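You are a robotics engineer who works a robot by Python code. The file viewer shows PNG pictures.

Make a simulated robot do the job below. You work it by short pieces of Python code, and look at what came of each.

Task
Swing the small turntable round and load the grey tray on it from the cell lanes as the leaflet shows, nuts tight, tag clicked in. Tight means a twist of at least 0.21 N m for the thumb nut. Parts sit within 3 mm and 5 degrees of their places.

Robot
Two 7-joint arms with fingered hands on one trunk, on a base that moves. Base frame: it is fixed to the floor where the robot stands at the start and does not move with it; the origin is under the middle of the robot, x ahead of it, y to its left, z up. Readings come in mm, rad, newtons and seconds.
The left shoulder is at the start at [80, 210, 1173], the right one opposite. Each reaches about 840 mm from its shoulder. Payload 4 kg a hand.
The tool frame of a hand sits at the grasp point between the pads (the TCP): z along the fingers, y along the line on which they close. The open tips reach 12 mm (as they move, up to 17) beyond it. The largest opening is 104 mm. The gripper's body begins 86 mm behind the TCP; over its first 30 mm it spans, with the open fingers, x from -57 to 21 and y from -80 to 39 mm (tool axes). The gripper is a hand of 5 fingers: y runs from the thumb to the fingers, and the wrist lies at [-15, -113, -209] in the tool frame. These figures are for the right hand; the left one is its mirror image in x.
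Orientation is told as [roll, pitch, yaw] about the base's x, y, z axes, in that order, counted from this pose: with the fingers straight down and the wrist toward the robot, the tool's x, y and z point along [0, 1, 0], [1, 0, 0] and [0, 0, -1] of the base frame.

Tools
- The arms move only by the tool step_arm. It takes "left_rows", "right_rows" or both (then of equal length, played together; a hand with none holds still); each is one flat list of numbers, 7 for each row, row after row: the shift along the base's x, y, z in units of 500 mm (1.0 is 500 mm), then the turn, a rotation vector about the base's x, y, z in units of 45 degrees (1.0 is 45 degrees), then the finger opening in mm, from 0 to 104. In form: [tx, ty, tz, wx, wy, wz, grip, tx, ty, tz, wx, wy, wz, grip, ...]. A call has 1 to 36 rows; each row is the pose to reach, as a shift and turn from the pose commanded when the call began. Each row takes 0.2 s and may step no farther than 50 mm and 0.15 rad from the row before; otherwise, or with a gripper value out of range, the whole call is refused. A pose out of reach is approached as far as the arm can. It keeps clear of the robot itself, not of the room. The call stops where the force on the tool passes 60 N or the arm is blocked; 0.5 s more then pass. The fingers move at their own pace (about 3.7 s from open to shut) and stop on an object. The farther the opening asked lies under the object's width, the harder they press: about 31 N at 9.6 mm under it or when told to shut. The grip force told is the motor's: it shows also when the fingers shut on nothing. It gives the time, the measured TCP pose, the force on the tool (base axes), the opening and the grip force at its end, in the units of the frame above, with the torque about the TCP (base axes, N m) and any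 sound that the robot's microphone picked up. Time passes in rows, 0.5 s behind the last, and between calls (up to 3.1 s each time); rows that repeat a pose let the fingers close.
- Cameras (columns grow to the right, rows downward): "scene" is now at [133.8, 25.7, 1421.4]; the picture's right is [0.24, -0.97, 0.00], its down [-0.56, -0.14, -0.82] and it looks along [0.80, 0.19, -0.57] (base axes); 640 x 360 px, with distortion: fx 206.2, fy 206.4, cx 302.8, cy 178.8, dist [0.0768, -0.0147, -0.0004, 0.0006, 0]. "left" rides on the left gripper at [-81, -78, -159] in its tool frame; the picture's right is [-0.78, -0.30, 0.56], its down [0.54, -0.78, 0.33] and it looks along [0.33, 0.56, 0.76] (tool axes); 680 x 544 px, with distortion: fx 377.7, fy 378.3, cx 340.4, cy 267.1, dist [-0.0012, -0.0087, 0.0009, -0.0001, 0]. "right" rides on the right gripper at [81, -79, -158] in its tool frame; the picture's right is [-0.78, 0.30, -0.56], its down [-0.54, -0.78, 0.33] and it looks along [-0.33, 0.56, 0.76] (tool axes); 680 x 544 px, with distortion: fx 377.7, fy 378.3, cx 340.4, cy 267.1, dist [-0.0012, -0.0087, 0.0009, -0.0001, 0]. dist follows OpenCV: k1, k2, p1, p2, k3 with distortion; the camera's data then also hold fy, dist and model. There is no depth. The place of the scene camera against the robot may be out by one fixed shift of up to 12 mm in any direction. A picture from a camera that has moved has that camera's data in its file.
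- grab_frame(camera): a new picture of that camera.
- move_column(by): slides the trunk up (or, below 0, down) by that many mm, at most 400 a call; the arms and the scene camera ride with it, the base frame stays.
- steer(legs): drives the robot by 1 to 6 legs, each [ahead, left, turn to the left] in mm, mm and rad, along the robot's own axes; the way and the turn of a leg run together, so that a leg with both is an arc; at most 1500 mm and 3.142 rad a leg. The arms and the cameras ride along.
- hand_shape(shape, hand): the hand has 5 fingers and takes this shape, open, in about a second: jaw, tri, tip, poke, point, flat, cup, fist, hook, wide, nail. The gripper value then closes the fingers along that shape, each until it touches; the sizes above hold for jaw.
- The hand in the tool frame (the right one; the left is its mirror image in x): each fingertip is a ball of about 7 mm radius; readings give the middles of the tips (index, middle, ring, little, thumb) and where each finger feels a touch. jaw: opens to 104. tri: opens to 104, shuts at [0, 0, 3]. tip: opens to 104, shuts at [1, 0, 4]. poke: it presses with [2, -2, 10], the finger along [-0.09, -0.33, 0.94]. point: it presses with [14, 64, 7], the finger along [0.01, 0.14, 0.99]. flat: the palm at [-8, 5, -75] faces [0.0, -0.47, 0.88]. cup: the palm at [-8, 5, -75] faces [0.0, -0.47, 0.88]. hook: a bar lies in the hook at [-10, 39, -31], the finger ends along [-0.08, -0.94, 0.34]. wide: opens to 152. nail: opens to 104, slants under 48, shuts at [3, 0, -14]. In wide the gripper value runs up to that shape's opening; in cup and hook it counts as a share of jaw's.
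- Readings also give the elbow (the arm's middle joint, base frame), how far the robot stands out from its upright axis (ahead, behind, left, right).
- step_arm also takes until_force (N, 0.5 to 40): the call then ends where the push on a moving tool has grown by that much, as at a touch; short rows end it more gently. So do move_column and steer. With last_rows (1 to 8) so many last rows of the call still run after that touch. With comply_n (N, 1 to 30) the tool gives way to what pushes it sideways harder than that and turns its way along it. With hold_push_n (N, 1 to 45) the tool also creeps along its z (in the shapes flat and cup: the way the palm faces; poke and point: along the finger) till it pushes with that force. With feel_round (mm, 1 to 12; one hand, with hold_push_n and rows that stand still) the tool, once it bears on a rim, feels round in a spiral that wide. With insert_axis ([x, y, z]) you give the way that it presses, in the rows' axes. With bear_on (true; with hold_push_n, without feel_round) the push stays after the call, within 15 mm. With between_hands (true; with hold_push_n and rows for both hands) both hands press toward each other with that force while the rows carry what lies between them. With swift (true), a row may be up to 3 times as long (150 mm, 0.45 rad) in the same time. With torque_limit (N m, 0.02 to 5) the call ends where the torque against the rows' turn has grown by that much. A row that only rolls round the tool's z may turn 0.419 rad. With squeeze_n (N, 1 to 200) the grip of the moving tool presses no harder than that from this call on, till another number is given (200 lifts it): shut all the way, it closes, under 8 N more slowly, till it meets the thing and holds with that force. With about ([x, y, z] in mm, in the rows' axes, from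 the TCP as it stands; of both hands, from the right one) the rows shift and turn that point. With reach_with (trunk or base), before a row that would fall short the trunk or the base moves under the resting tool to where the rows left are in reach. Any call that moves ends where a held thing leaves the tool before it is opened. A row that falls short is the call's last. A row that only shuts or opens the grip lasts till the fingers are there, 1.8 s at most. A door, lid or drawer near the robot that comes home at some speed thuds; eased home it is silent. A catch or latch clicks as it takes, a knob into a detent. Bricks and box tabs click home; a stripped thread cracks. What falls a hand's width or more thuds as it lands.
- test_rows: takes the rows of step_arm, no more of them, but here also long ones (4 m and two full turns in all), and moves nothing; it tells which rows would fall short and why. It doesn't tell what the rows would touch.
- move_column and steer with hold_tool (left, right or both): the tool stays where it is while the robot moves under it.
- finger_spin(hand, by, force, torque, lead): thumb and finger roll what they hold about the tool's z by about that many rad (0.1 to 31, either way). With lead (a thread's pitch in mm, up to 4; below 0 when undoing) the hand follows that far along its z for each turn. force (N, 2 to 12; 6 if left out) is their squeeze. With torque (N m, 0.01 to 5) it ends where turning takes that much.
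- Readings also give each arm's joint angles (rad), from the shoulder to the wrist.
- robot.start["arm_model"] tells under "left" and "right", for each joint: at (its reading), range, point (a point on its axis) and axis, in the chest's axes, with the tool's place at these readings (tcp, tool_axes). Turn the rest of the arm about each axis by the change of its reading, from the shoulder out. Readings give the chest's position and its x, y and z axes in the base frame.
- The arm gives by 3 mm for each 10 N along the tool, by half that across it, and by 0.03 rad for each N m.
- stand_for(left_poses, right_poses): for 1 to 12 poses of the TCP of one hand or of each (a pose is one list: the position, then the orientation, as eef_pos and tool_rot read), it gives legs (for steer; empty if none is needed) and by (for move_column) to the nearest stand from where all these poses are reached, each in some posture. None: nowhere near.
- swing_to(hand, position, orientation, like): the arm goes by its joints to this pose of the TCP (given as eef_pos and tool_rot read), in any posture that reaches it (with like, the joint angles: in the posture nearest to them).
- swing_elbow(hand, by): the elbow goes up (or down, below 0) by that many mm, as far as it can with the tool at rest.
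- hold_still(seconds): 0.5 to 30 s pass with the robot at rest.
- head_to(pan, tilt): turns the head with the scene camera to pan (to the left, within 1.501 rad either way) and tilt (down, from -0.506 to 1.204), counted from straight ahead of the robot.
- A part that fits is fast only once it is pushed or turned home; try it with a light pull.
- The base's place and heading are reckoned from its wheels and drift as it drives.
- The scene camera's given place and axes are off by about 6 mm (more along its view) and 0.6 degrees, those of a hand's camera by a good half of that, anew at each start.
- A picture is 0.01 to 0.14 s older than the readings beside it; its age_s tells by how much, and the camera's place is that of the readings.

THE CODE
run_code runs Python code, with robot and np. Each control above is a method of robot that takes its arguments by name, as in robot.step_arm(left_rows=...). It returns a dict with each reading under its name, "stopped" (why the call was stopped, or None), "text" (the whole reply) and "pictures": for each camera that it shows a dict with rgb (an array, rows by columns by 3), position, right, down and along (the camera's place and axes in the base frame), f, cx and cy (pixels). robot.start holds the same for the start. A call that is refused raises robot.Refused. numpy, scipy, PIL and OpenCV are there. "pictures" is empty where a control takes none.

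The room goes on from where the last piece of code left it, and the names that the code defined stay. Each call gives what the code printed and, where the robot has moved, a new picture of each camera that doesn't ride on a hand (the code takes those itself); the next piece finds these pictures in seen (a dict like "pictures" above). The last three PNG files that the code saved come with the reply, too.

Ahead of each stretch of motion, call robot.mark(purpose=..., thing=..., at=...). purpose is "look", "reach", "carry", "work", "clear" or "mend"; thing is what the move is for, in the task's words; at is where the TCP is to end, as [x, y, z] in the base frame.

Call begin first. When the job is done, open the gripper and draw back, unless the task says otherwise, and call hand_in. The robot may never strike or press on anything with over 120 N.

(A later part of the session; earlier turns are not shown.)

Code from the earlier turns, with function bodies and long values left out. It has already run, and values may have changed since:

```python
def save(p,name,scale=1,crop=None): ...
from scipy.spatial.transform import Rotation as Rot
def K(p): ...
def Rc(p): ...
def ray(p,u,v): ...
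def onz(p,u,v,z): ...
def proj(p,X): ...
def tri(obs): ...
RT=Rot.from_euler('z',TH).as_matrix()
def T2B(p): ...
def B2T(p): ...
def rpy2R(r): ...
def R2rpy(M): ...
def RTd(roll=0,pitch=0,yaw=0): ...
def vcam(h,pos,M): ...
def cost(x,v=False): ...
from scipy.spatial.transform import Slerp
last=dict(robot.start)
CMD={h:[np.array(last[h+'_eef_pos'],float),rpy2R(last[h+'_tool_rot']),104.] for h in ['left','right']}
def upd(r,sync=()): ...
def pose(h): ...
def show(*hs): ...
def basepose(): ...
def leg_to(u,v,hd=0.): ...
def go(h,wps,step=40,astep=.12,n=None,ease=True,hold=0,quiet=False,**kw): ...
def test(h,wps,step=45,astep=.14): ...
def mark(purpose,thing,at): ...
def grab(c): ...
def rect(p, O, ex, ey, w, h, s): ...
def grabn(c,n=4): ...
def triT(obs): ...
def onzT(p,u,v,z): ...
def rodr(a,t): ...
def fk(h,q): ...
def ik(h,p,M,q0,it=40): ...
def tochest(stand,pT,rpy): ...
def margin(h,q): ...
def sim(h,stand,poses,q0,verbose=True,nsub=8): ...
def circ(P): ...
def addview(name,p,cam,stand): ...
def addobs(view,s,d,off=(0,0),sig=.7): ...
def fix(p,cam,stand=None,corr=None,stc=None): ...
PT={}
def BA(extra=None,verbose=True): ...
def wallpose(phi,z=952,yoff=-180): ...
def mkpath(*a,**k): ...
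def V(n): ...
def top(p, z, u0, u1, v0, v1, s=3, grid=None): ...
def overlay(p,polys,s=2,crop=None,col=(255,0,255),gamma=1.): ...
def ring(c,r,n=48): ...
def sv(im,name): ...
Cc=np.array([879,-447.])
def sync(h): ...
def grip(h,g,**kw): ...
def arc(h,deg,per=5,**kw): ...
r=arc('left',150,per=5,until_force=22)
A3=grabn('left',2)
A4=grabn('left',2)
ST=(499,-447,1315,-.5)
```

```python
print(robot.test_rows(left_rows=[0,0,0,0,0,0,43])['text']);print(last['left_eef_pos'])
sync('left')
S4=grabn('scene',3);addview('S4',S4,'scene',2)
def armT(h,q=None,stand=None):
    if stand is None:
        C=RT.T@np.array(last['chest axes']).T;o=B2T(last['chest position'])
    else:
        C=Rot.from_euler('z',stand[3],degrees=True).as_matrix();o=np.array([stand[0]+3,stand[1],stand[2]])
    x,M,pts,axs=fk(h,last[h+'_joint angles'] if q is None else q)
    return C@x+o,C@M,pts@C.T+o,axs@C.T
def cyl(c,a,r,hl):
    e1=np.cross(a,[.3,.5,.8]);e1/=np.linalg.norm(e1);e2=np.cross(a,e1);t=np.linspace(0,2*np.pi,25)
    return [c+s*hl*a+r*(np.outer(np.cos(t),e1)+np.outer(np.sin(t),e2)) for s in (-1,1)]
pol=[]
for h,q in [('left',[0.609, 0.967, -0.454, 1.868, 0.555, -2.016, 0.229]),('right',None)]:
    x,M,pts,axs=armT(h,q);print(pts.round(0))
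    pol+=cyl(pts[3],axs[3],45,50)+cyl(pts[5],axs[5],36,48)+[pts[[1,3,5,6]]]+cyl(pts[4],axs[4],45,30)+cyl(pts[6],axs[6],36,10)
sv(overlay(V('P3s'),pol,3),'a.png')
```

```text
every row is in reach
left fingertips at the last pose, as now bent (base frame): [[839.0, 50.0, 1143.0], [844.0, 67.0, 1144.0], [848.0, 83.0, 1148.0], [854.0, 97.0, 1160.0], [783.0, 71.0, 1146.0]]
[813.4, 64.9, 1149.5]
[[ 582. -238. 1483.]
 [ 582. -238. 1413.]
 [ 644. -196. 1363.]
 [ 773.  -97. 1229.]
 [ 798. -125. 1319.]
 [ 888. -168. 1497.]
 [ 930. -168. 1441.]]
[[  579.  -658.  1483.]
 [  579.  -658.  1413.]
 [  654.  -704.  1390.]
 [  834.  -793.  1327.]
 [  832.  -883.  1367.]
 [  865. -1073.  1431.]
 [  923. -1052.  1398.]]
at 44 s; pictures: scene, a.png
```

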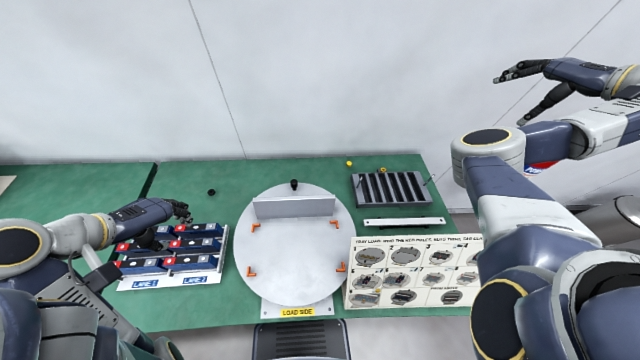

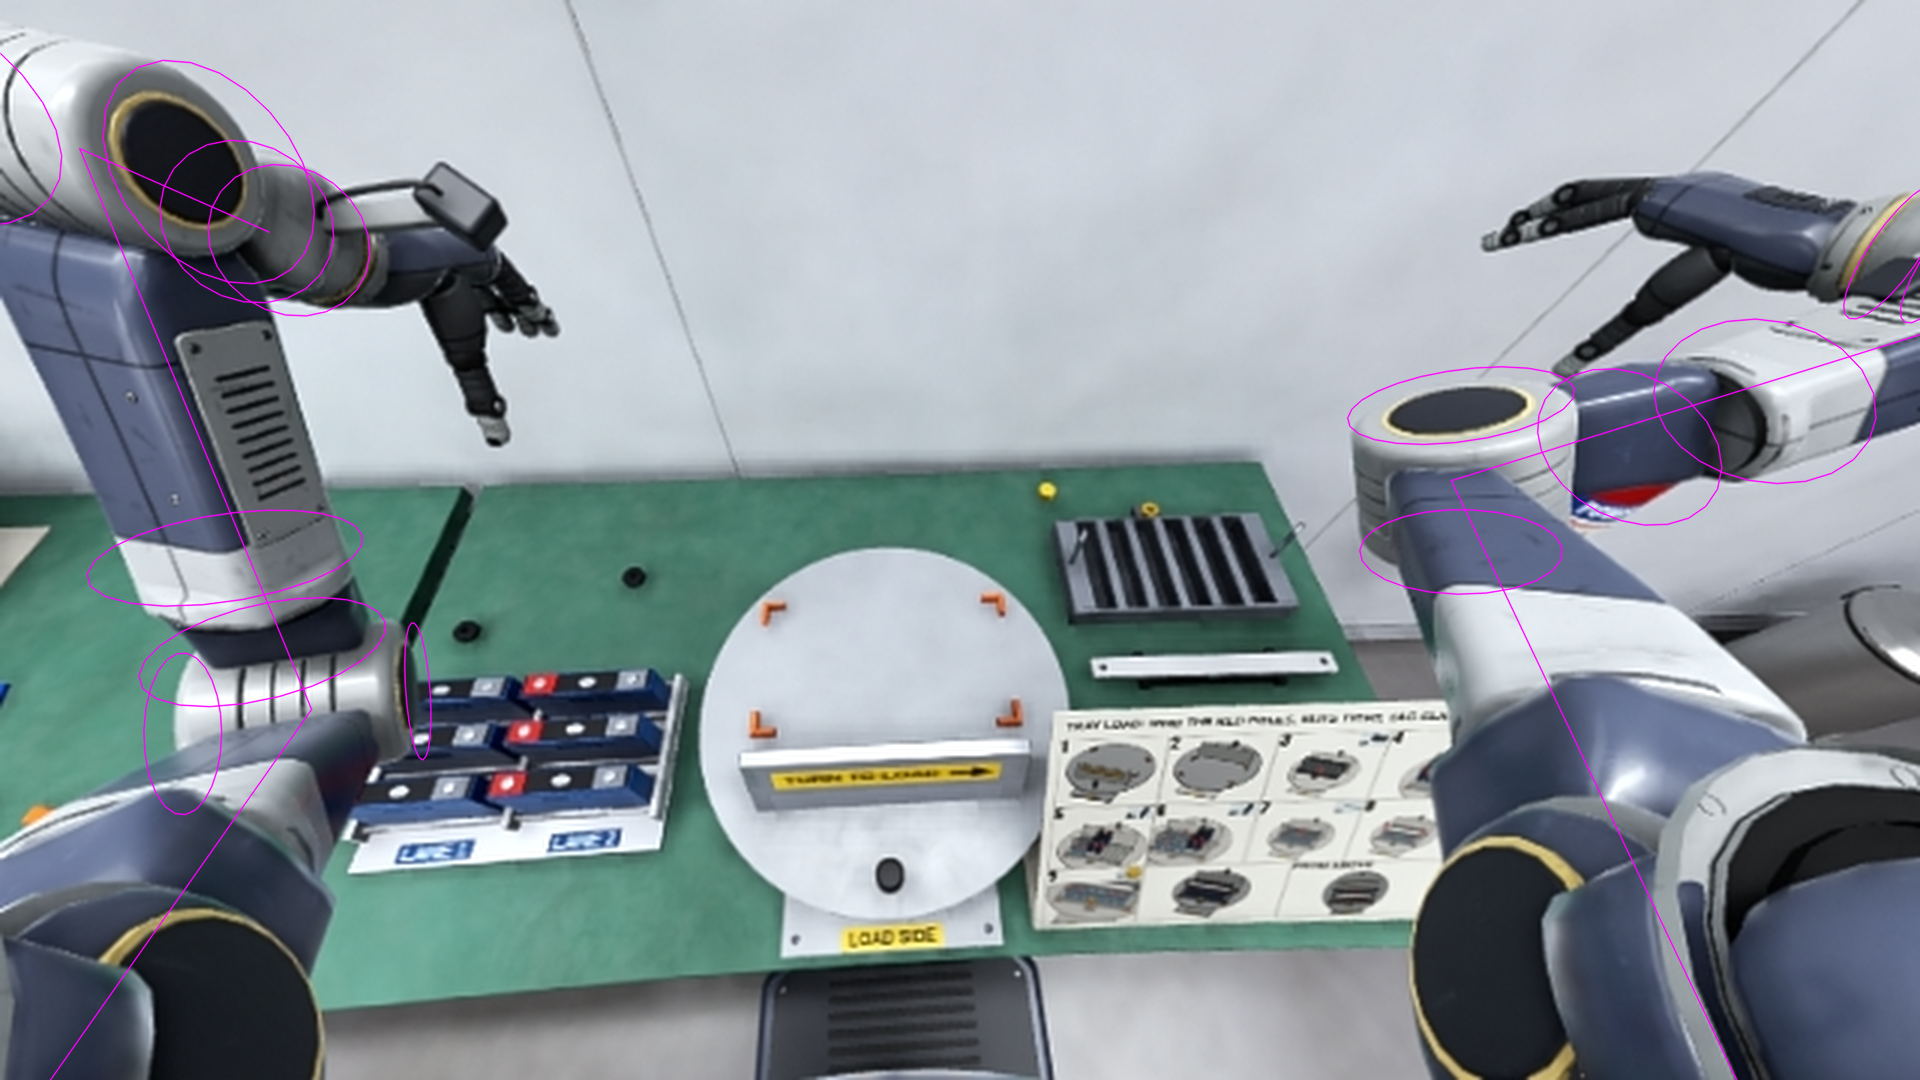

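```python
print([onzT(V('A1'),u/2,v/2,813) for u,v in [(611,235),(645,263),(735,385)]])
LTL,LTR,LBL=np.array([787.5,-600,1069]),np.array([780.5,-1019,1069]),np.array([636,-596,812])
LEAF=np.array([LTL+a*(LTR-LTL)+b*(LBL-LTL) for a in np.linspace(0,1,43) for b in np.linspace(0,1,31)])
from scipy.spatial import cKDTree
LT=cKDTree(LEAF)
def spheres(h,q,stand):
    x,M,pts,axs=armT(h,q,stand);s=[];sg=1 if h=='right' else -1
    for t in np.linspace(0,1,10):s+=[('upper',pts[1]+t*(pts[3]-pts[1]),45),('fore',pts[3]+t*.92*(pts[5]-pts[3]),42)]
    for t in(-22,22):s+=[('elbow',pts[3]+t*axs[3],50),('wrist',pts[5]+t*axs[5],41)]
    for t in(0,35):s+=[('neck',pts[6]-t*axs[6]*np.sign(axs[6]@(pts[5]-pts[6])),37)]
    s+=[('cam',x+M@[81*sg,-82,-166],26)]
    for a in(-42,6):
        for y,z in[(22,-90),(22,-60),(-10,-115),(-50,-90)]:s+=[('hand',x+M@[a*sg,y,z],18)]
    return s
def clear(h,q=None,stand=None):
    s=spheres(h,q,stand);d=LT.query([a[1] for a in s])[0]-[a[2] for a in s];i=d.argmin();return round(d[i]),s[i][0]
def sim(h,stand,poses,q0,verbose=True,nsub=8):
    q=np.array(q0);prev=fk(h,q)[:2];qs=[]
    for w in poses:
        pT,rpy=w[:2]
        p,M=tochest(stand,pT,rpy);sl=Slerp([0,1],Rot.from_matrix([prev[1],M]));we=0;cl=(999,'')
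        for s in np.linspace(0,1,nsub+1)[1:]:
            q,e=ik(h,prev[0]+s*(p-prev[0]),sl(s).as_matrix(),q);we=max(we,e);cl=min(cl,clear(h,q,stand))
        prev=(p,M);pts=armT(h,q,stand)[2];qs.append(q)
        if verbose:print(np.round(pT),np.round(rpy) if np.ndim(rpy)==1 else '','err %.3f m %.2f'%(we,margin(h,q)),q.round(2),'elb',pts[3].round(0),'wr',pts[5].round(0),cl)
    return qs
for zs in (1315,1330):
  for q3 in(-1.8,-2.2):
    ST=(499,-447,zs,-.5);print(zs,q3)
    q0,e=ik('right',*tochest(ST,(1040,-890,1000),(0,0,-60)),[.7,1.5,q3,1.,0,-1,0])
    qs=sim('right',ST,[((1040,-890,1000),(0,0,-60)),((1072,-894,900),(0,0,-91)),((1072,-894,832),(0,0,-91)),((1072,-894,1000),(0,0,-91)),((1020,-600,1020),(0,0,-20)),((850,-400,1020),(0,0,89)),((832,-424,885),(0,0,89))],q0)
sv(np.vstack([top(V('P3R'),842,970,1260,-1060,-680,3,20),top(V('P2R'),842,970,1260,-1060,-680,3,20)]),'a.png');print({k:PT[k].round(1) for k in PT if k[:2] in('tr','st','so','ta','tB')})
```

```text
[array([  819.4, -1012. ,   813. ]), array([ 811.9, -931.3,  813. ]), array([ 823. , -716.1,  813. ])]
1315 -1.8
[1040 -890 1000] [  0   0 -60] err 0.000 m 0.45 [ 0.99  0.92 -1.14  1.41  0.23 -1.56  1.15] elb [ 689. -865. 1126.] wr [ 970. -799. 1209.] (41, 'fore')
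[1072 -894  900] [  0   0 -91] err 0.000 m 0.49 [ 0.61  0.94 -1.04  0.79  0.13 -1.52  1.7 ] elb [ 761. -809. 1131.] wr [1059. -780. 1109.] (3, 'elbow')
[1072 -894  832] [  0   0 -91] err 0.001 m 0.51 [ 0.51  0.91 -1.04  0.54  0.13 -1.31  1.76] elb [ 770. -787. 1123.] wr [1059. -780. 1041.] (-6, 'elbow')
[1072 -894 1000] [  0   0 -91] err 0.000 m 0.25 [ 0.66  1.05 -1.    0.99  0.17 -1.76  1.6 ] elb [ 767. -830. 1158.] wr [1059. -780. 1209.] (-3, 'elbow')
[1020 -600 1020] [  0   0 -20] err 0.000 m 0.35 [ 0.62  0.88 -1.3   1.76  0.29 -1.66  1.14] elb [ 751. -808. 1121.] wr [ 908. -575. 1229.] (4, 'elbow')
[ 850 -400 1020] [ 0  0 89] err 0.000 m 0.73 [ 0.49  1.04 -1.5   1.84  1.25 -1.14 -0.3 ] elb [ 794. -799. 1162.] wr [ 863. -514. 1229.] (11, 'elbow')
[ 832 -424  885] [ 0  0 89] err 0.000 m 0.73 [ 0.7   0.8  -1.83  1.69  1.09 -0.9  -0.55] elb [ 730. -815. 1109.] wr [ 845. -538. 1094.] (-9, 'fore')
1315 -2.2
[1040 -890 1000] [  0   0 -60] err 0.000 m 0.49 [ 1.04  1.05 -1.34  1.41  0.39 -1.51  1.29] elb [ 688. -892. 1162.] wr [ 970. -799. 1209.] (66, 'fore')
[1072 -894  900] [  0   0 -91] err 0.000 m 0.51 [ 0.64  1.01 -1.24  0.79  0.3  -1.5   1.77] elb [ 765. -826. 1150.] wr [1059. -780. 1109.] (18, 'elbow')
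[1072 -894  832] [  0   0 -91] err 0.001 m 0.51 [ 0.53  0.96 -1.24  0.54  0.3  -1.3   1.81] elb [ 774. -799. 1137.] wr [1059. -780. 1041.] (4, 'elbow')
[1072 -894 1000] [  0   0 -91] err 0.000 m 0.28 [ 0.71  1.13 -1.19  0.99  0.36 -1.73  1.69] elb [ 768. -849. 1182.] wr [1059. -780. 1209.] (8, 'elbow')
[1020 -600 1020] [  0   0 -20] err 0.000 m 0.40 [ 0.65  1.03 -1.45  1.76  0.43 -1.61  1.28] elb [ 767. -832. 1159.] wr [ 908. -575. 1229.] (25, 'elbow')
[ 850 -400 1020] [ 0  0 89] err 0.000 m 0.73 [ 0.49  1.21 -1.63  1.84  1.36 -0.98 -0.25] elb [ 815. -810. 1210.] wr [ 863. -514. 1229.] (29, 'elbow')
[ 832 -424  885] [ 0  0 89] err 0.000 m 0.62 [ 0.63  0.97 -1.95  1.69  1.18 -0.73 -0.44] elb [ 768. -823. 1151.] wr [ 845. -538. 1094.] (13, 'fore')
1330 -1.8
[1040 -890 1000] [  0   0 -60] err 0.000 m 0.48 [ 0.99  0.9  -1.16  1.39  0.22 -1.52  1.17] elb [ 685. -862. 1136.] wr [ 970. -799. 1209.] (48, 'fore')
[1072 -894  900] [  0   0 -91] err 0.000 m 0.53 [ 0.59  0.93 -1.04  0.75  0.13 -1.47  1.71] elb [ 761. -805. 1143.] wr [1059. -780. 1109.] (15, 'elbow')
[1072 -894  832] [  0   0 -91] err 0.001 m 0.43 [ 0.47  0.91 -1.04  0.46  0.13 -1.25  1.78] elb [ 774. -780. 1139.] wr [1059. -780. 1041.] (7, 'elbow')
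[1072 -894 1000] [  0   0 -91] err 0.000 m 0.28 [ 0.66  1.03 -1.01  0.97  0.17 -1.72  1.62] elb [ 765. -828. 1168.] wr [1059. -780. 1209.] (9, 'elbow')
[1020 -600 1020] [  0   0 -20] err 0.000 m 0.38 [ 0.63  0.85 -1.33  1.74  0.26 -1.62  1.14] elb [ 745. -807. 1130.] wr [ 908. -575. 1229.] (15, 'elbow')
[ 850 -400 1020] [ 0  0 89] err 0.000 m 0.74 [ 0.5   1.04 -1.56  1.82  1.24 -1.09 -0.31] elb [ 793. -802. 1178.] wr [ 863. -514. 1229.] (23, 'elbow')
[ 832 -424  885] [ 0  0 89] err 0.000 m 0.69 [ 0.69  0.81 -1.88  1.65  1.1  -0.83 -0.56] elb [ 734. -815. 1127.] wr [ 845. -538. 1094.] (-1, 'fore')
1330 -2.2
[1040 -890 1000] [  0   0 -60] err 0.000 m 0.53 [ 1.05  1.03 -1.36  1.39  0.37 -1.48  1.3 ] elb [ 686. -890. 1171.] wr [ 970. -799. 1209.] (72, 'fore')
[1072 -894  900] [  0   0 -91] err 0.000 m 0.55 [ 0.63  0.99 -1.24  0.75  0.3  -1.46  1.78] elb [ 766. -821. 1161.] wr [1059. -780. 1109.] (29, 'elbow')
[1072 -894  832] [  0   0 -91] err 0.001 m 0.43 [ 0.49  0.95 -1.23  0.46  0.3  -1.24  1.82] elb [ 779. -790. 1151.] wr [1059. -780. 1041.] (16, 'elbow')
[1072 -894 1000] [  0   0 -91] err 0.000 m 0.31 [ 0.7   1.11 -1.2   0.97  0.35 -1.7   1.7 ] elb [ 766. -846. 1191.] wr [1059. -780. 1209.] (19, 'elbow')
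[1020 -600 1020] [  0   0 -20] err 0.000 m 0.43 [ 0.66  1.01 -1.48  1.74  0.4  -1.57  1.29] elb [ 763. -831. 1168.] wr [ 908. -575. 1229.] (36, 'elbow')
[ 850 -400 1020] [ 0  0 89] err 0.000 m 0.74 [ 0.49  1.22 -1.7   1.82  1.35 -0.91 -0.25] elb [ 816. -811. 1230.] wr [ 863. -514. 1229.] (40, 'elbow')
[ 832 -424  885] [ 0  0 89] err 0.000 m 0.57 [ 0.61  0.98 -1.99  1.65  1.19 -0.67 -0.45] elb [ 774. -820. 1170.] wr [ 845. -538. 1094.] (18, 'fore')
{'tag': array([1229.9, -725.9,  819.7]), 'tBL': array([1303.5,  191.6,  800.1]), 'tBR': array([ 1277.7, -1101.5,   806.9]), 'trBL': array([1154.3, -722.5,  844.3]), 'stL': array([1075.4, -728.2,  926.8]), 'sock': array([1173. , -875.9,  834.3]), 'trFL': array([ 995.8, -716.2,  840.3]), 'trFR': array([  991.3, -1025.9,   843.8]), 'stR': array([ 1070.4, -1020.7,   925.4]), 'trBR': array([ 1148. , -1030.5,   842. ])}
at 44 s; pictures: a.png
```

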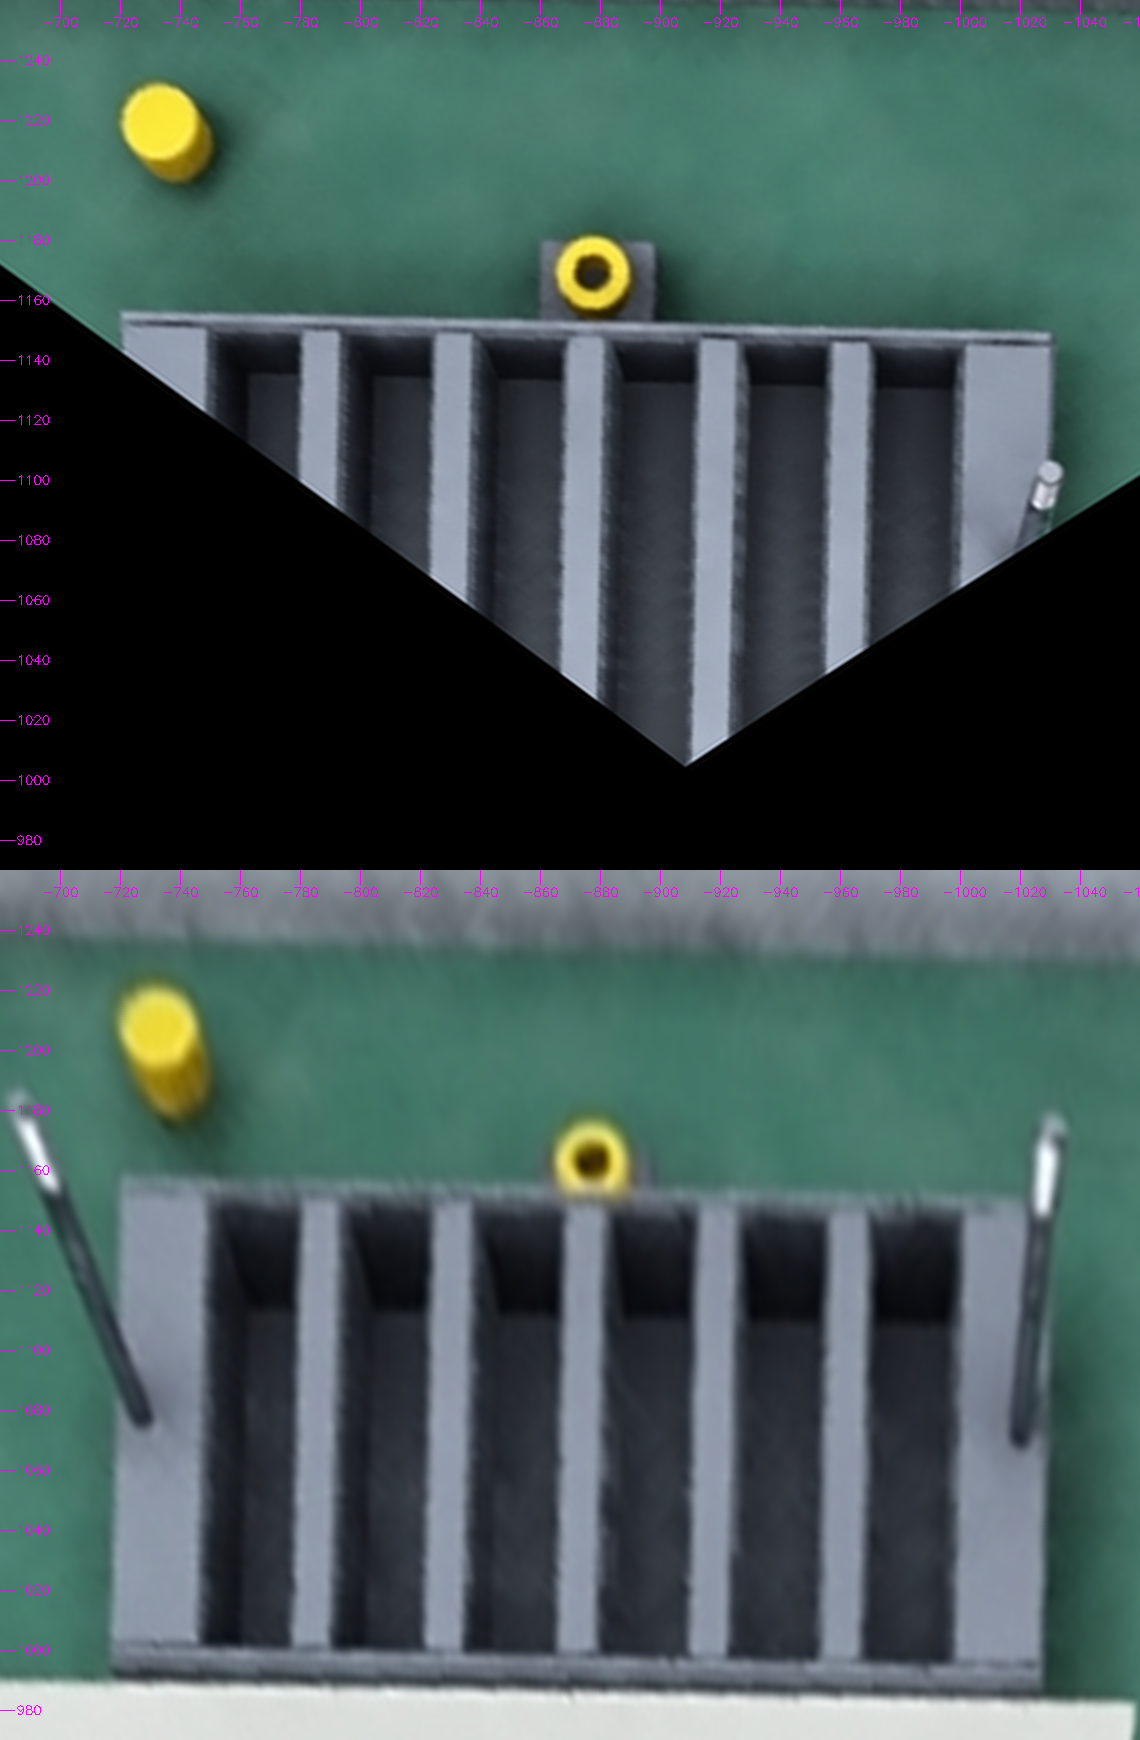

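```python
def ik3(h,stand,pT,rpy,q0,q3):
    p,M=tochest(stand,pT,rpy);q,e=ik(h,p,M,q0,80)
    for i in range(60):
        if abs(q[2]-q3)<.01:break
        q[2]+=np.clip(q3-q[2],-.15,.15);q,e=ik(h,p,M,q)
    return q,e
for zs in (1325,):
  for q3 in(-1.7,-1.95,2.0):
    ST=(499,-447,zs,-.5);print(zs,q3)
    q0,e=ik3('right',ST,(1040,-890,1000),(0,0,-60),[.7,1.5,-1.8,1.,0,-1,0] if q3<0 else [-0.29,0.94,1.03,1.36,-0.98,-1.23,0.26],q3)
    qs=sim('right',ST,[((1040,-890,1000),(0,0,-60)),((1072,-895,900),(0,0,-91)),((1072,-895,832),(0,0,-91)),((1072,-895,1000),(0,0,-91)),((1020,-600,1020),(0,0,-20)),((850,-400,1020),(0,0,89)),((832,-424,885),(0,0,89))],q0)
```

```text
1325 -1.7
[1040 -890 1000] [  0   0 -60] err 0.000 m 0.66 [ 1.06  1.31 -1.69  1.4   0.68 -1.35  1.54] elb [ 700. -923. 1251.] wr [ 970. -799. 1209.] (125, 'fore')
[1072 -895  900] [  0   0 -91] err 0.000 m 0.60 [ 0.66  1.15 -1.62  0.76  0.66 -1.4   1.91] elb [ 780. -843. 1203.] wr [1059. -781. 1109.] (64, 'elbow')
[1072 -895  832] [  0   0 -91] err 0.001 m 0.45 [ 0.52  1.04 -1.62  0.49  0.65 -1.22  1.9 ] elb [ 791. -807. 1176.] wr [1059. -781. 1041.] (38, 'elbow')
[1072 -895 1000] [  0   0 -91] err 0.000 m 0.39 [ 0.74  1.3  -1.56  0.98  0.72 -1.61  1.86] elb [ 775. -871. 1246.] wr [1059. -781. 1209.] (46, 'elbow')
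[1020 -600 1020] [  0   0 -20] err 0.000 m 0.58 [ 0.65  1.32 -1.72  1.75  0.65 -1.43  1.55] elb [ 795. -853. 1253.] wr [ 908. -575. 1229.] (106, 'elbow')
[ 850 -400 1020] [ 0  0 89] err 0.001 m 0.60 [ 0.4   1.56 -1.94  1.83  1.6  -0.58 -0.2 ] elb [ 844. -796. 1331.] wr [ 863. -514. 1229.] (113, 'neck')
[ 832 -424  885] [ 0  0 89] err 0.000 m 0.34 [ 0.42  1.28 -2.22  1.67  1.32 -0.35 -0.22] elb [ 836. -793. 1252.] wr [ 845. -538. 1094.] (37, 'fore')
1325 -1.95
[1040 -890 1000] [  0   0 -60] err 0.000 m 0.62 [ 1.01  1.52 -1.94  1.4   0.89 -1.2   1.7 ] elb [ 719. -924. 1318.] wr [ 970. -799. 1209.] (161, 'fore')
[1072 -895  900] [  0   0 -91] err 0.000 m 0.66 [ 0.63  1.26 -1.91  0.76  0.93 -1.32  1.99] elb [ 796. -846. 1240.] wr [1059. -781. 1109.] (101, 'elbow')
[1072 -895  832] [  0   0 -91] err 0.001 m 0.45 [ 0.51  1.12 -1.91  0.49  0.93 -1.17  1.96] elb [ 805. -809. 1200.] wr [1059. -781. 1041.] (63, 'elbow')
[1072 -895 1000] [  0   0 -91] err 0.000 m 0.51 [ 0.72  1.45 -1.84  0.98  1.   -1.5   1.96] elb [ 786. -873. 1295.] wr [1059. -781. 1209.] (75, 'elbow')
[1020 -600 1020] [  0   0 -20] err 0.000 m 0.62 [ 0.59  1.54 -1.91  1.75  0.8  -1.28  1.72] elb [ 813. -845. 1323.] wr [ 908. -575. 1229.] (141, 'wrist')
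[ 850 -400 1020] [ 0  0 89] err 0.001 m 0.41 [ 0.31  1.76 -2.12  1.83  1.83 -0.36 -0.27] elb [ 850. -766. 1392.] wr [ 863. -514. 1229.] (113, 'neck')
[ 832 -424  885] [ 0  0 89] err 0.001 m 0.17 [ 0.26  1.45 -2.39  1.67  1.27 -0.13  0.04] elb [ 862. -752. 1304.] wr [ 845. -538. 1094.] (35, 'wrist')
1325 2.0
[1040 -890 1000] [  0   0 -60] err 0.000 m 0.58 [-0.32  1.56  1.99  1.4  -1.61 -0.51 -0.05] elb [ 857. -549. 1331.] wr [ 970. -799. 1209.] (177, 'wrist')
[1072 -895  900] [  0   0 -91] err 0.000 m 0.73 [-0.17  1.17  1.68  0.76 -2.02 -0.91  1.27] elb [ 847. -594. 1210.] wr [1059. -781. 1109.] (82, 'elbow')
[1072 -895  832] [  0   0 -91] err 0.001 m 0.45 [-0.04  1.04  1.61  0.49 -2.08 -0.9   1.49] elb [ 836. -631. 1175.] wr [1059. -781. 1041.] (45, 'elbow')
[1072 -895 1000] [  0   0 -91] err 0.000 m 0.80 [-0.26  1.36  1.67  0.98 -2.02 -0.99  1.06] elb [ 857. -566. 1266.] wr [1059. -781. 1209.] (56, 'elbow')
[1020 -600 1020] [  0   0 -20] err 0.000 m 0.41 [-1.01  1.75  2.11  1.75 -1.21 -0.43 -0.68] elb [ 721. -403. 1390.] wr [ 908. -575. 1229.] (144, 'wrist')
[ 850 -400 1020] [ 0  0 89] err 0.000 m 0.44 [-1.36  1.55  1.93  1.83 -0.89 -1.57 -2.15] elb [ 623. -362. 1327.] wr [ 863. -514. 1229.] (113, 'neck')
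[ 832 -424  885] [ 0  0 89] err 0.000 m 0.36 [-1.3   1.26  2.2   1.67 -0.61 -1.43 -2.35] elb [ 642. -376. 1246.] wr [ 845. -538. 1094.] (26, 'wrist')
at 44 s; pictures: none, as the robot has not moved
```

```python
ST=(499,-447,1413,-.5)
qh,e=ik3('right',ST,(1040,-890,1120),(0,0,-65),[.7,1.5,-1.8,1.,0,-1,0],-1.74);print(qh,e)
qa=np.array(last['right_joint angles'])
for t in np.linspace(0,1,7):
    q=qa+t*(qh-qa);x,M,pts,_=armT('right',q,ST);print(x.round(0),pts[3].round(0),clear('right',q,ST))
def swing(h,pT,rpy,like):
    r=robot.swing_to(hand=h,position=[float(a) for a in T2B(pT)],orientation=[float(a) for a in R2rpy(RTd(*rpy))],like=[float(a) for a in like])
    upd(r,sync=[h]);show(h);return r
mark('reach','grey tray',(1073,-896,832))
r=swing('right',(1040,-890,1120),(0,0,-65),qh)
B1=grabn('right',2);addview('B1',B1,'right',2);save(B1,'a.png',2)
```

```text
[ 1.024  1.448 -1.733  1.406  0.819 -1.404  1.643] 4.985291590633191e-05
[1036. -993. 1290.] [ 831. -794. 1328.] (193, 'elbow')
[ 1040. -1007.  1361.] [ 816. -820. 1328.] (198, 'elbow')
[1063. -984. 1407.] [ 798. -846. 1331.] (210, 'elbow')
[1094. -941. 1406.] [ 777. -871. 1339.] (212, 'elbow')
[1116. -899. 1350.] [ 755. -893. 1350.] (216, 'elbow')
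[1104. -878. 1245.] [ 733. -911. 1364.] (228, 'elbow')
[1040. -890. 1120.] [ 713. -925. 1380.] (225, 'hand')
t 49.1 stopped None []
right T [1040.6 -889.6 1119.6] [  0.1   0.3 -65. ] F(T) [ 0.2 -0.5  1.1] M [0.01 0.02 0.02] w 103.9 gf 0.1 q [1.044, 1.408, -1.676, 1.424, 0.775, -1.442, 1.609] elb [ 710. -924. 1365.]
at 49 s; pictures: scene, a.png
```

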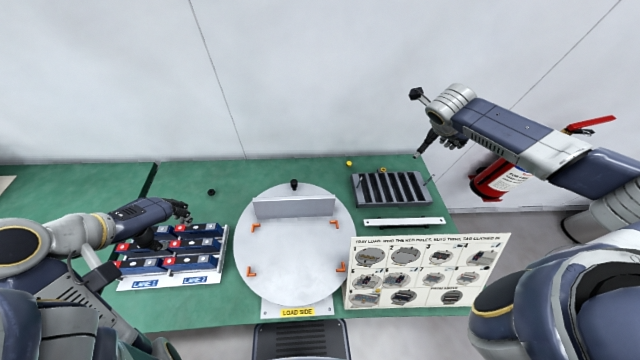

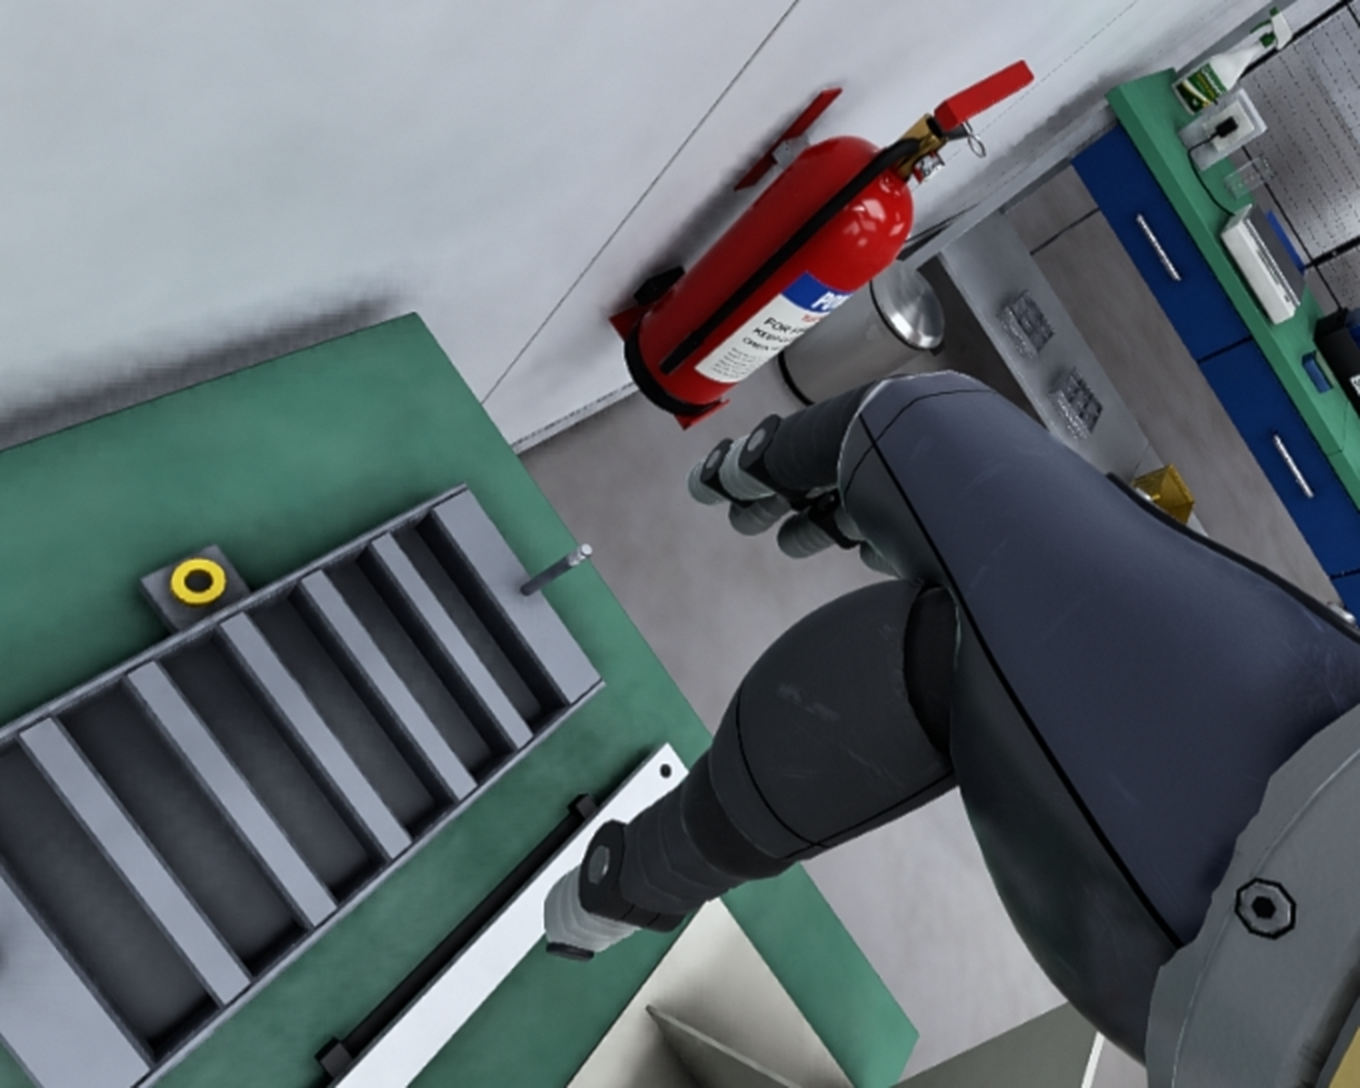

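```python
addobs('B1',2,dict(sock=(197,581),trBR=(466,485),trFR=(605,684),stR=(586,550),hR=(665,771),tBR=(415,312)),sig=.45)
addobs('A4',2,dict(tag=(875,32),nut1=(611,670),nut2=(533,943),v22=(792,847),v21=(873,920),v13=(584,1014),lnFR=(1103,858)),sig=.45)
addobs('P3R',2,dict(stR=(321,1054)),sig=.45)
upd(robot.move_column(by=-85),sync=['left','right'])
def stand(): c=B2T(last['chest position']);return (c[0]-3,c[1],c[2],np.degrees(basepose()[2]))
w=[((1073,-896,895),(0,0,-91.2),72)]
test('right',w+[((1073,-896,832),None,72)])
go('right',w);print(clear('right'))
B2=grabn('right',2);addview('B2',B2,'right',2);save(B2,'a.png',2)
A5=grabn('left',2);addview('A5',A5,'left',2);save(A5,'b.png',2)
```

```text
6 every row is in reach
right fingertips at the last pose, as now bent (base frame): [[1310.0, -596.0, 827.0], [1294.0, -601.0, 826.0], [1278.0, -606.0, 830.0], [1263.0, -608.0, 849.0], [1272.0, -485.0, 828.0]]
t 52.7 stopped None []
right T [1074.5 -893.7  894.2] [ -0.4  -0.5 -91.3] F(T) [-0.2 -1.3 -0.2] M [ 0.    0.   -0.01] w 72.5 gf 0.0 q [0.642, 1.154, -1.669, 0.737, 0.693, -1.384, 1.927] elb [ 787. -840. 1211.]
(68, 'elbow')
at 53 s; pictures: scene, a.png, b.png
```

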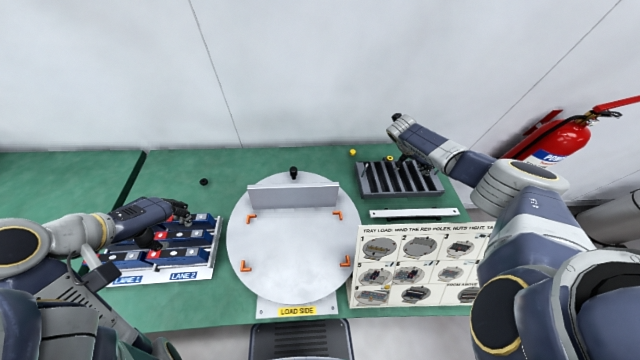

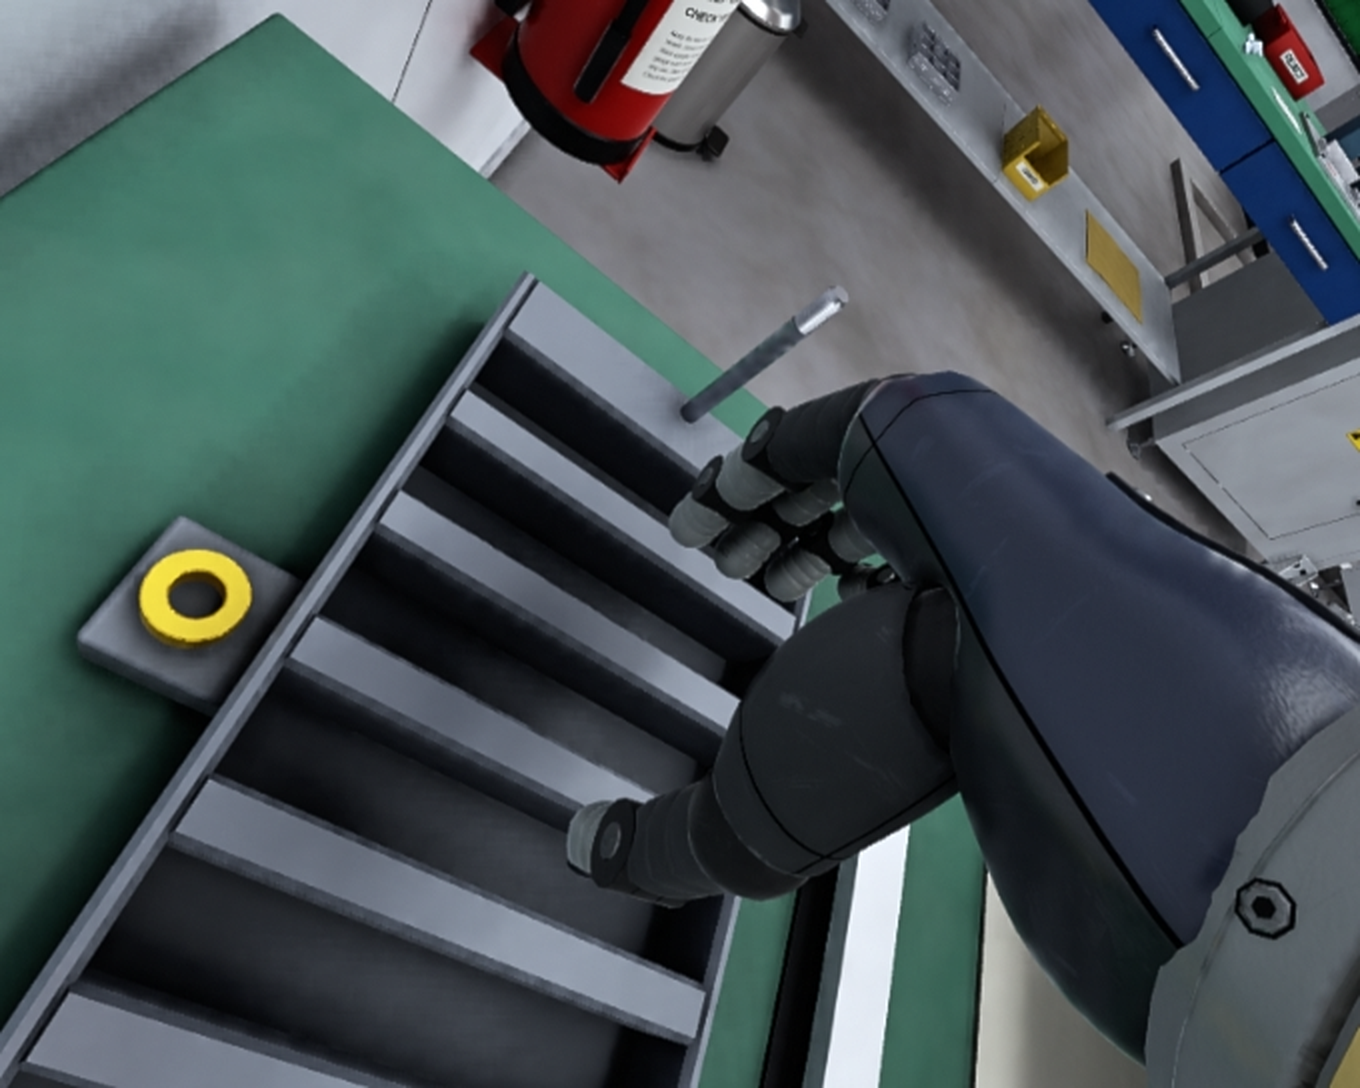

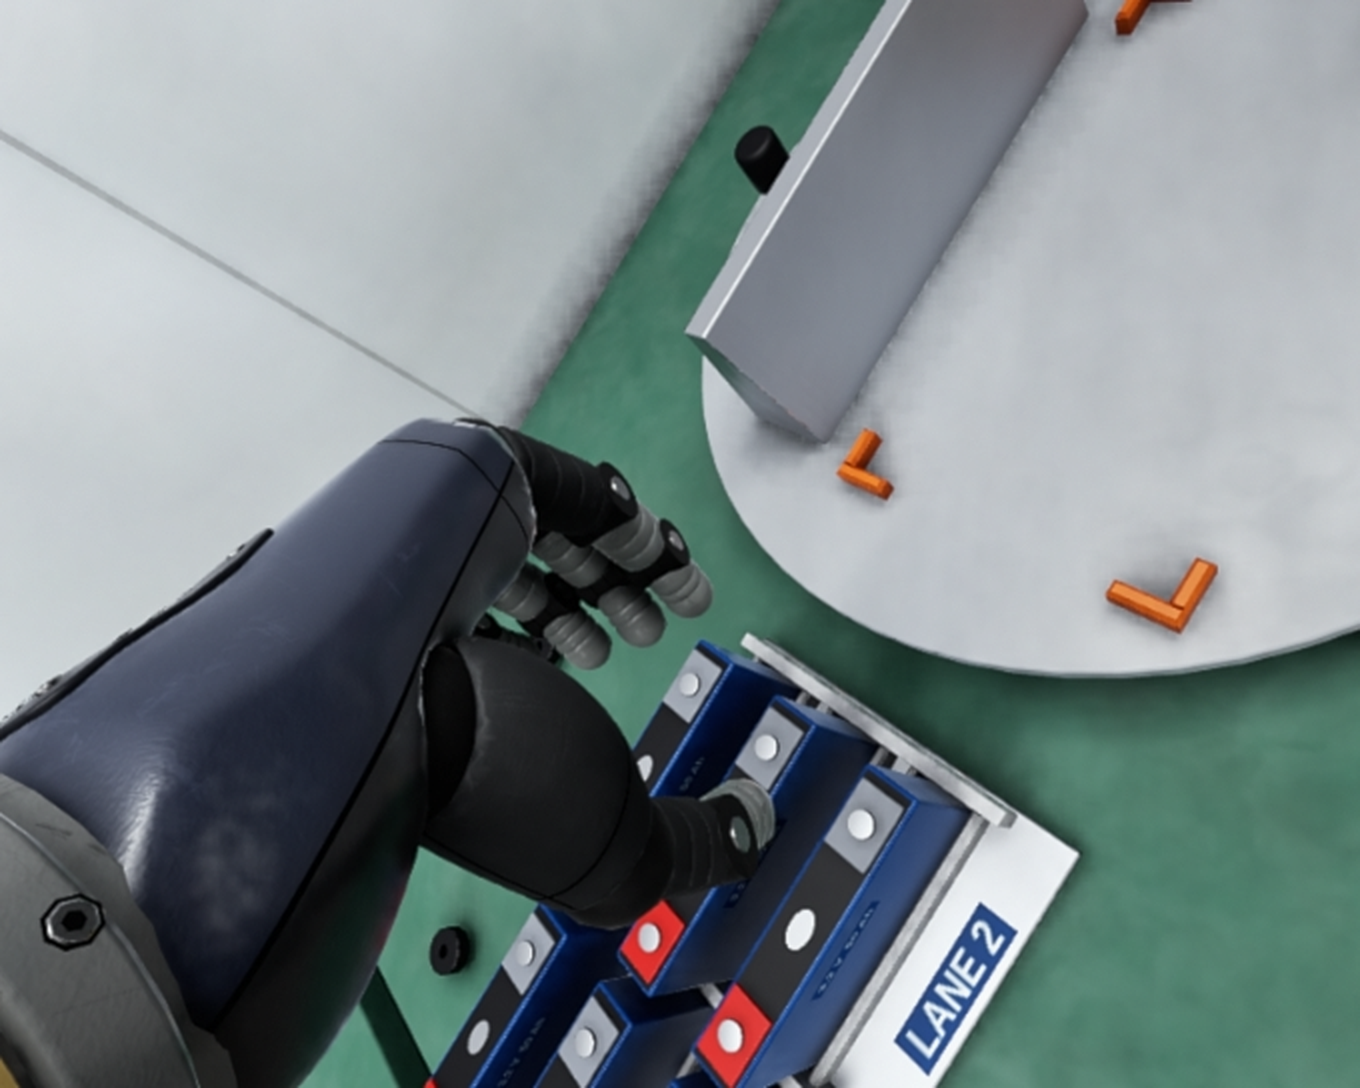

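```python
addobs('B1',2,dict(r1a=(19,735),r1b=(49,717),r2a=(128,674),r2b=(154,660),r3a=(219,624),r3b=(243,612),r4a=(301,579),r4b=(321,568),r5a=(372,541),r5b=(387,532),r2c=(315,927),r2d=(338,907)),sig=.5)
addobs('B2',2,dict(r1a=(25,1060),r1b=(72,990),r2a=(173,830),r2b=(212,777),r3a=(290,656),r3b=(321,617),r4a=(379,523),r4b=(403,492),r5a=(450,414),r5b=(468,391),r2c=(695,1042),r2d=(704,990),sock=(195,595),trBR=(528,271),stR=(839,292),tBR=(279,12)),sig=.5)
addobs('P3R',2,dict(r1a=(81,744),r1b=(96,756),r2a=(132,790),r2b=(146,802),r3a=(181,835),r3b=(195,847),r4a=(231,879),r4b=(245,891),r5a=(281,924),r5b=(295,935)),sig=.6)
addobs('A5',2,dict(v21=(800,929),v13=(479,1036),lnFR=(1080,853),nut2=(449,950),g21=(860,823),g22=(764,746),g23=(689,684),p21=(729,1035),p22=(648,937),g13=(525,952),g12=(584,1041)),sig=.45)
addobs('A4',2,dict(g21=(923,833),g22=(838,767),g23=(766,712),p21=(814,1009),p22=(738,928),g13=(626,942),g12=(684,1017)),sig=.45)
addobs('P2L',2,dict(g21=(841,579),g22=(815,525),g23=(792,477),p21=(736,640),p22=(714,587),p23=(697,538),g13=(651,570),g12=(666,620),g11=(684,673),p13=(569,624)),sig=.45)
addobs('P3L',2,dict(g23=(1045,983),p23=(891,1035),g13=(814,1062)),sig=.45)
addobs('L',2,dict(g21=(915,96),g22=(849,77),g23=(794,59),p21=(783,247),p22=(730,215),p23=(685,189),g13=(629,257),g12=(670,290),g11=(715,326),p13=(530,377),p12=(561,416)),sig=.5)
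BA(verbose=('r','tr','st','so','v','g','p','nut','h'))
sv(np.hstack([top(V('A5'),872,725,945,-340,-260,6,10),top(V('A4'),872,725,945,-340,-260,6,10),top(V('A4'),872,725,945,-630,-550,6,10)]),'a.png')
```

```text
scene [ 2.7  0.6  1.  -2.   7.  -1.8] +- [1.  1.5 0.8 1.5 1.1 0.8]
left [-5.  -6.9 -2.8  1.8  1.  -5.7] +- [0.5 0.5 0.6 0.9 0.7 0.7]
right [ 2.5  1.4 -0.8 -1.   3.5 -3.9] +- [0.5 0.5 0.5 0.8 0.7 0.8]
stand 0 [  1.    5.9 -11. ]
stand 1 [-4.3  1.3 -6.9]
nut1 [1105.3  -81.7  816.8] [0.7 0.5 1. ]
v23 [910.3 -94.9 904.7] [0.5 0.4 1. ]
v22 [856.1 -94.2 903.5] [0.6 0.4 1.1]
v21 [800.1 -93.3 905.4] [0.5 0.4 1.1]
v13 [913.2  66.9 903.1] [0.8 0.7 1.2]
v12 [857.6  67.2 905.1] [1.2 0.7 1.4]
v11 [803.4  68.  904.8] [1.  0.7 1.4]
trBL [1155.3 -721.   842.3] [0.7 0.6 1.2]
stL [1076.2 -726.5  925.4] [1.3 0.8 1.2]
sock [1175.8 -875.6  831. ] [0.4 0.4 1.3]
nut2 [1031.8  126.2  814.6] [4.  4.  5.4]
trFL [ 995.9 -715.   839. ] [2.1 1.1 2.5]
trFR [  991.4 -1025.9   844.7] [0.7 0.7 1.3]
stR [ 1072.2 -1021.1   926.6] [0.4 0.5 0.8]
trBR [ 1150.8 -1031.4   841.1] [0.5 0.8 1.1]
hL [ 918.9 -739.2  830.1] [1.2 2.7 3.1]
hR [  914.8 -1035.    826.4] [0.7 1.1 1.6]
r1a [1150.3 -780.5  840.1] [0.3 0.5 1.7]
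r1b [1149.9 -793.2  841.9] [0.3 0.4 1.7]
r2a [1149.9 -825.4  839.6] [0.3 0.4 1.6]
r2b [1149.  -837.9  841.3] [0.3 0.4 1.6]
r3a [1148.8 -870.1  840.2] [0.3 0.4 1.5]
r3b [1147.7 -882.   842.3] [0.3 0.5 1.4]
r4a [1148.  -914.3  840.8] [0.3 0.6 1.4]
r4b [1147.2 -926.1  842.3] [0.3 0.6 1.3]
r5a [1147.5 -959.3  840.8] [0.4 0.7 1.3]
r5b [1146.9 -969.9  842.2] [0.3 0.7 1.2]
r2c [ 999.2 -822.2  842.4] [1.  0.5 1.7]
r2d [ 998.  -835.6  839.3] [0.9 0.5 1.5]
g21 [ 799.3 -145.   909.7] [0.5 0.3 1.1]
g22 [ 854.8 -145.6  908.3] [0.6 0.4 1.1]
g23 [ 909.  -146.4  908.2] [0.4 0.4 1. ]
p21 [801.3 -41.2 909.6] [0.5 0.4 1.1]
p22 [855.9 -42.1 909.8] [0.6 0.5 1.2]
g13 [911.6  14.  908.2] [0.5 0.6 1.1]
g12 [856.9  15.3 908.5] [0.6 0.6 1.2]
p23 [911.4 -42.9 908.5] [0.5 0.5 1.1]
g11 [801.3  16.  909.8] [1.2 0.7 1.6]
p13 [912.3 118.2 909.6] [1.7 1.  1.7]
{'A1': 0.63, 'A2': 0.29, 'A4': 0.38, 'A5': 0.43, 'B1': 0.69, 'B2': 0.4, 'L': 0.25, 'L1': 0.52, 'LF1': 0.33, 'LF2': 0.28, 'P2L': 0.42, 'P2R': 0.6, 'P2s': 0.39, 'P3L': 0.31, 'P3R': 0.32, 'P3s': 0.45, 'R': 0.51, 'R1': 0.52, 'S': 0.28, 'S2': 0.33}
big [('R1', 'lfBR', [-0.5, 2.2])]
at 53 s; pictures: a.png
```

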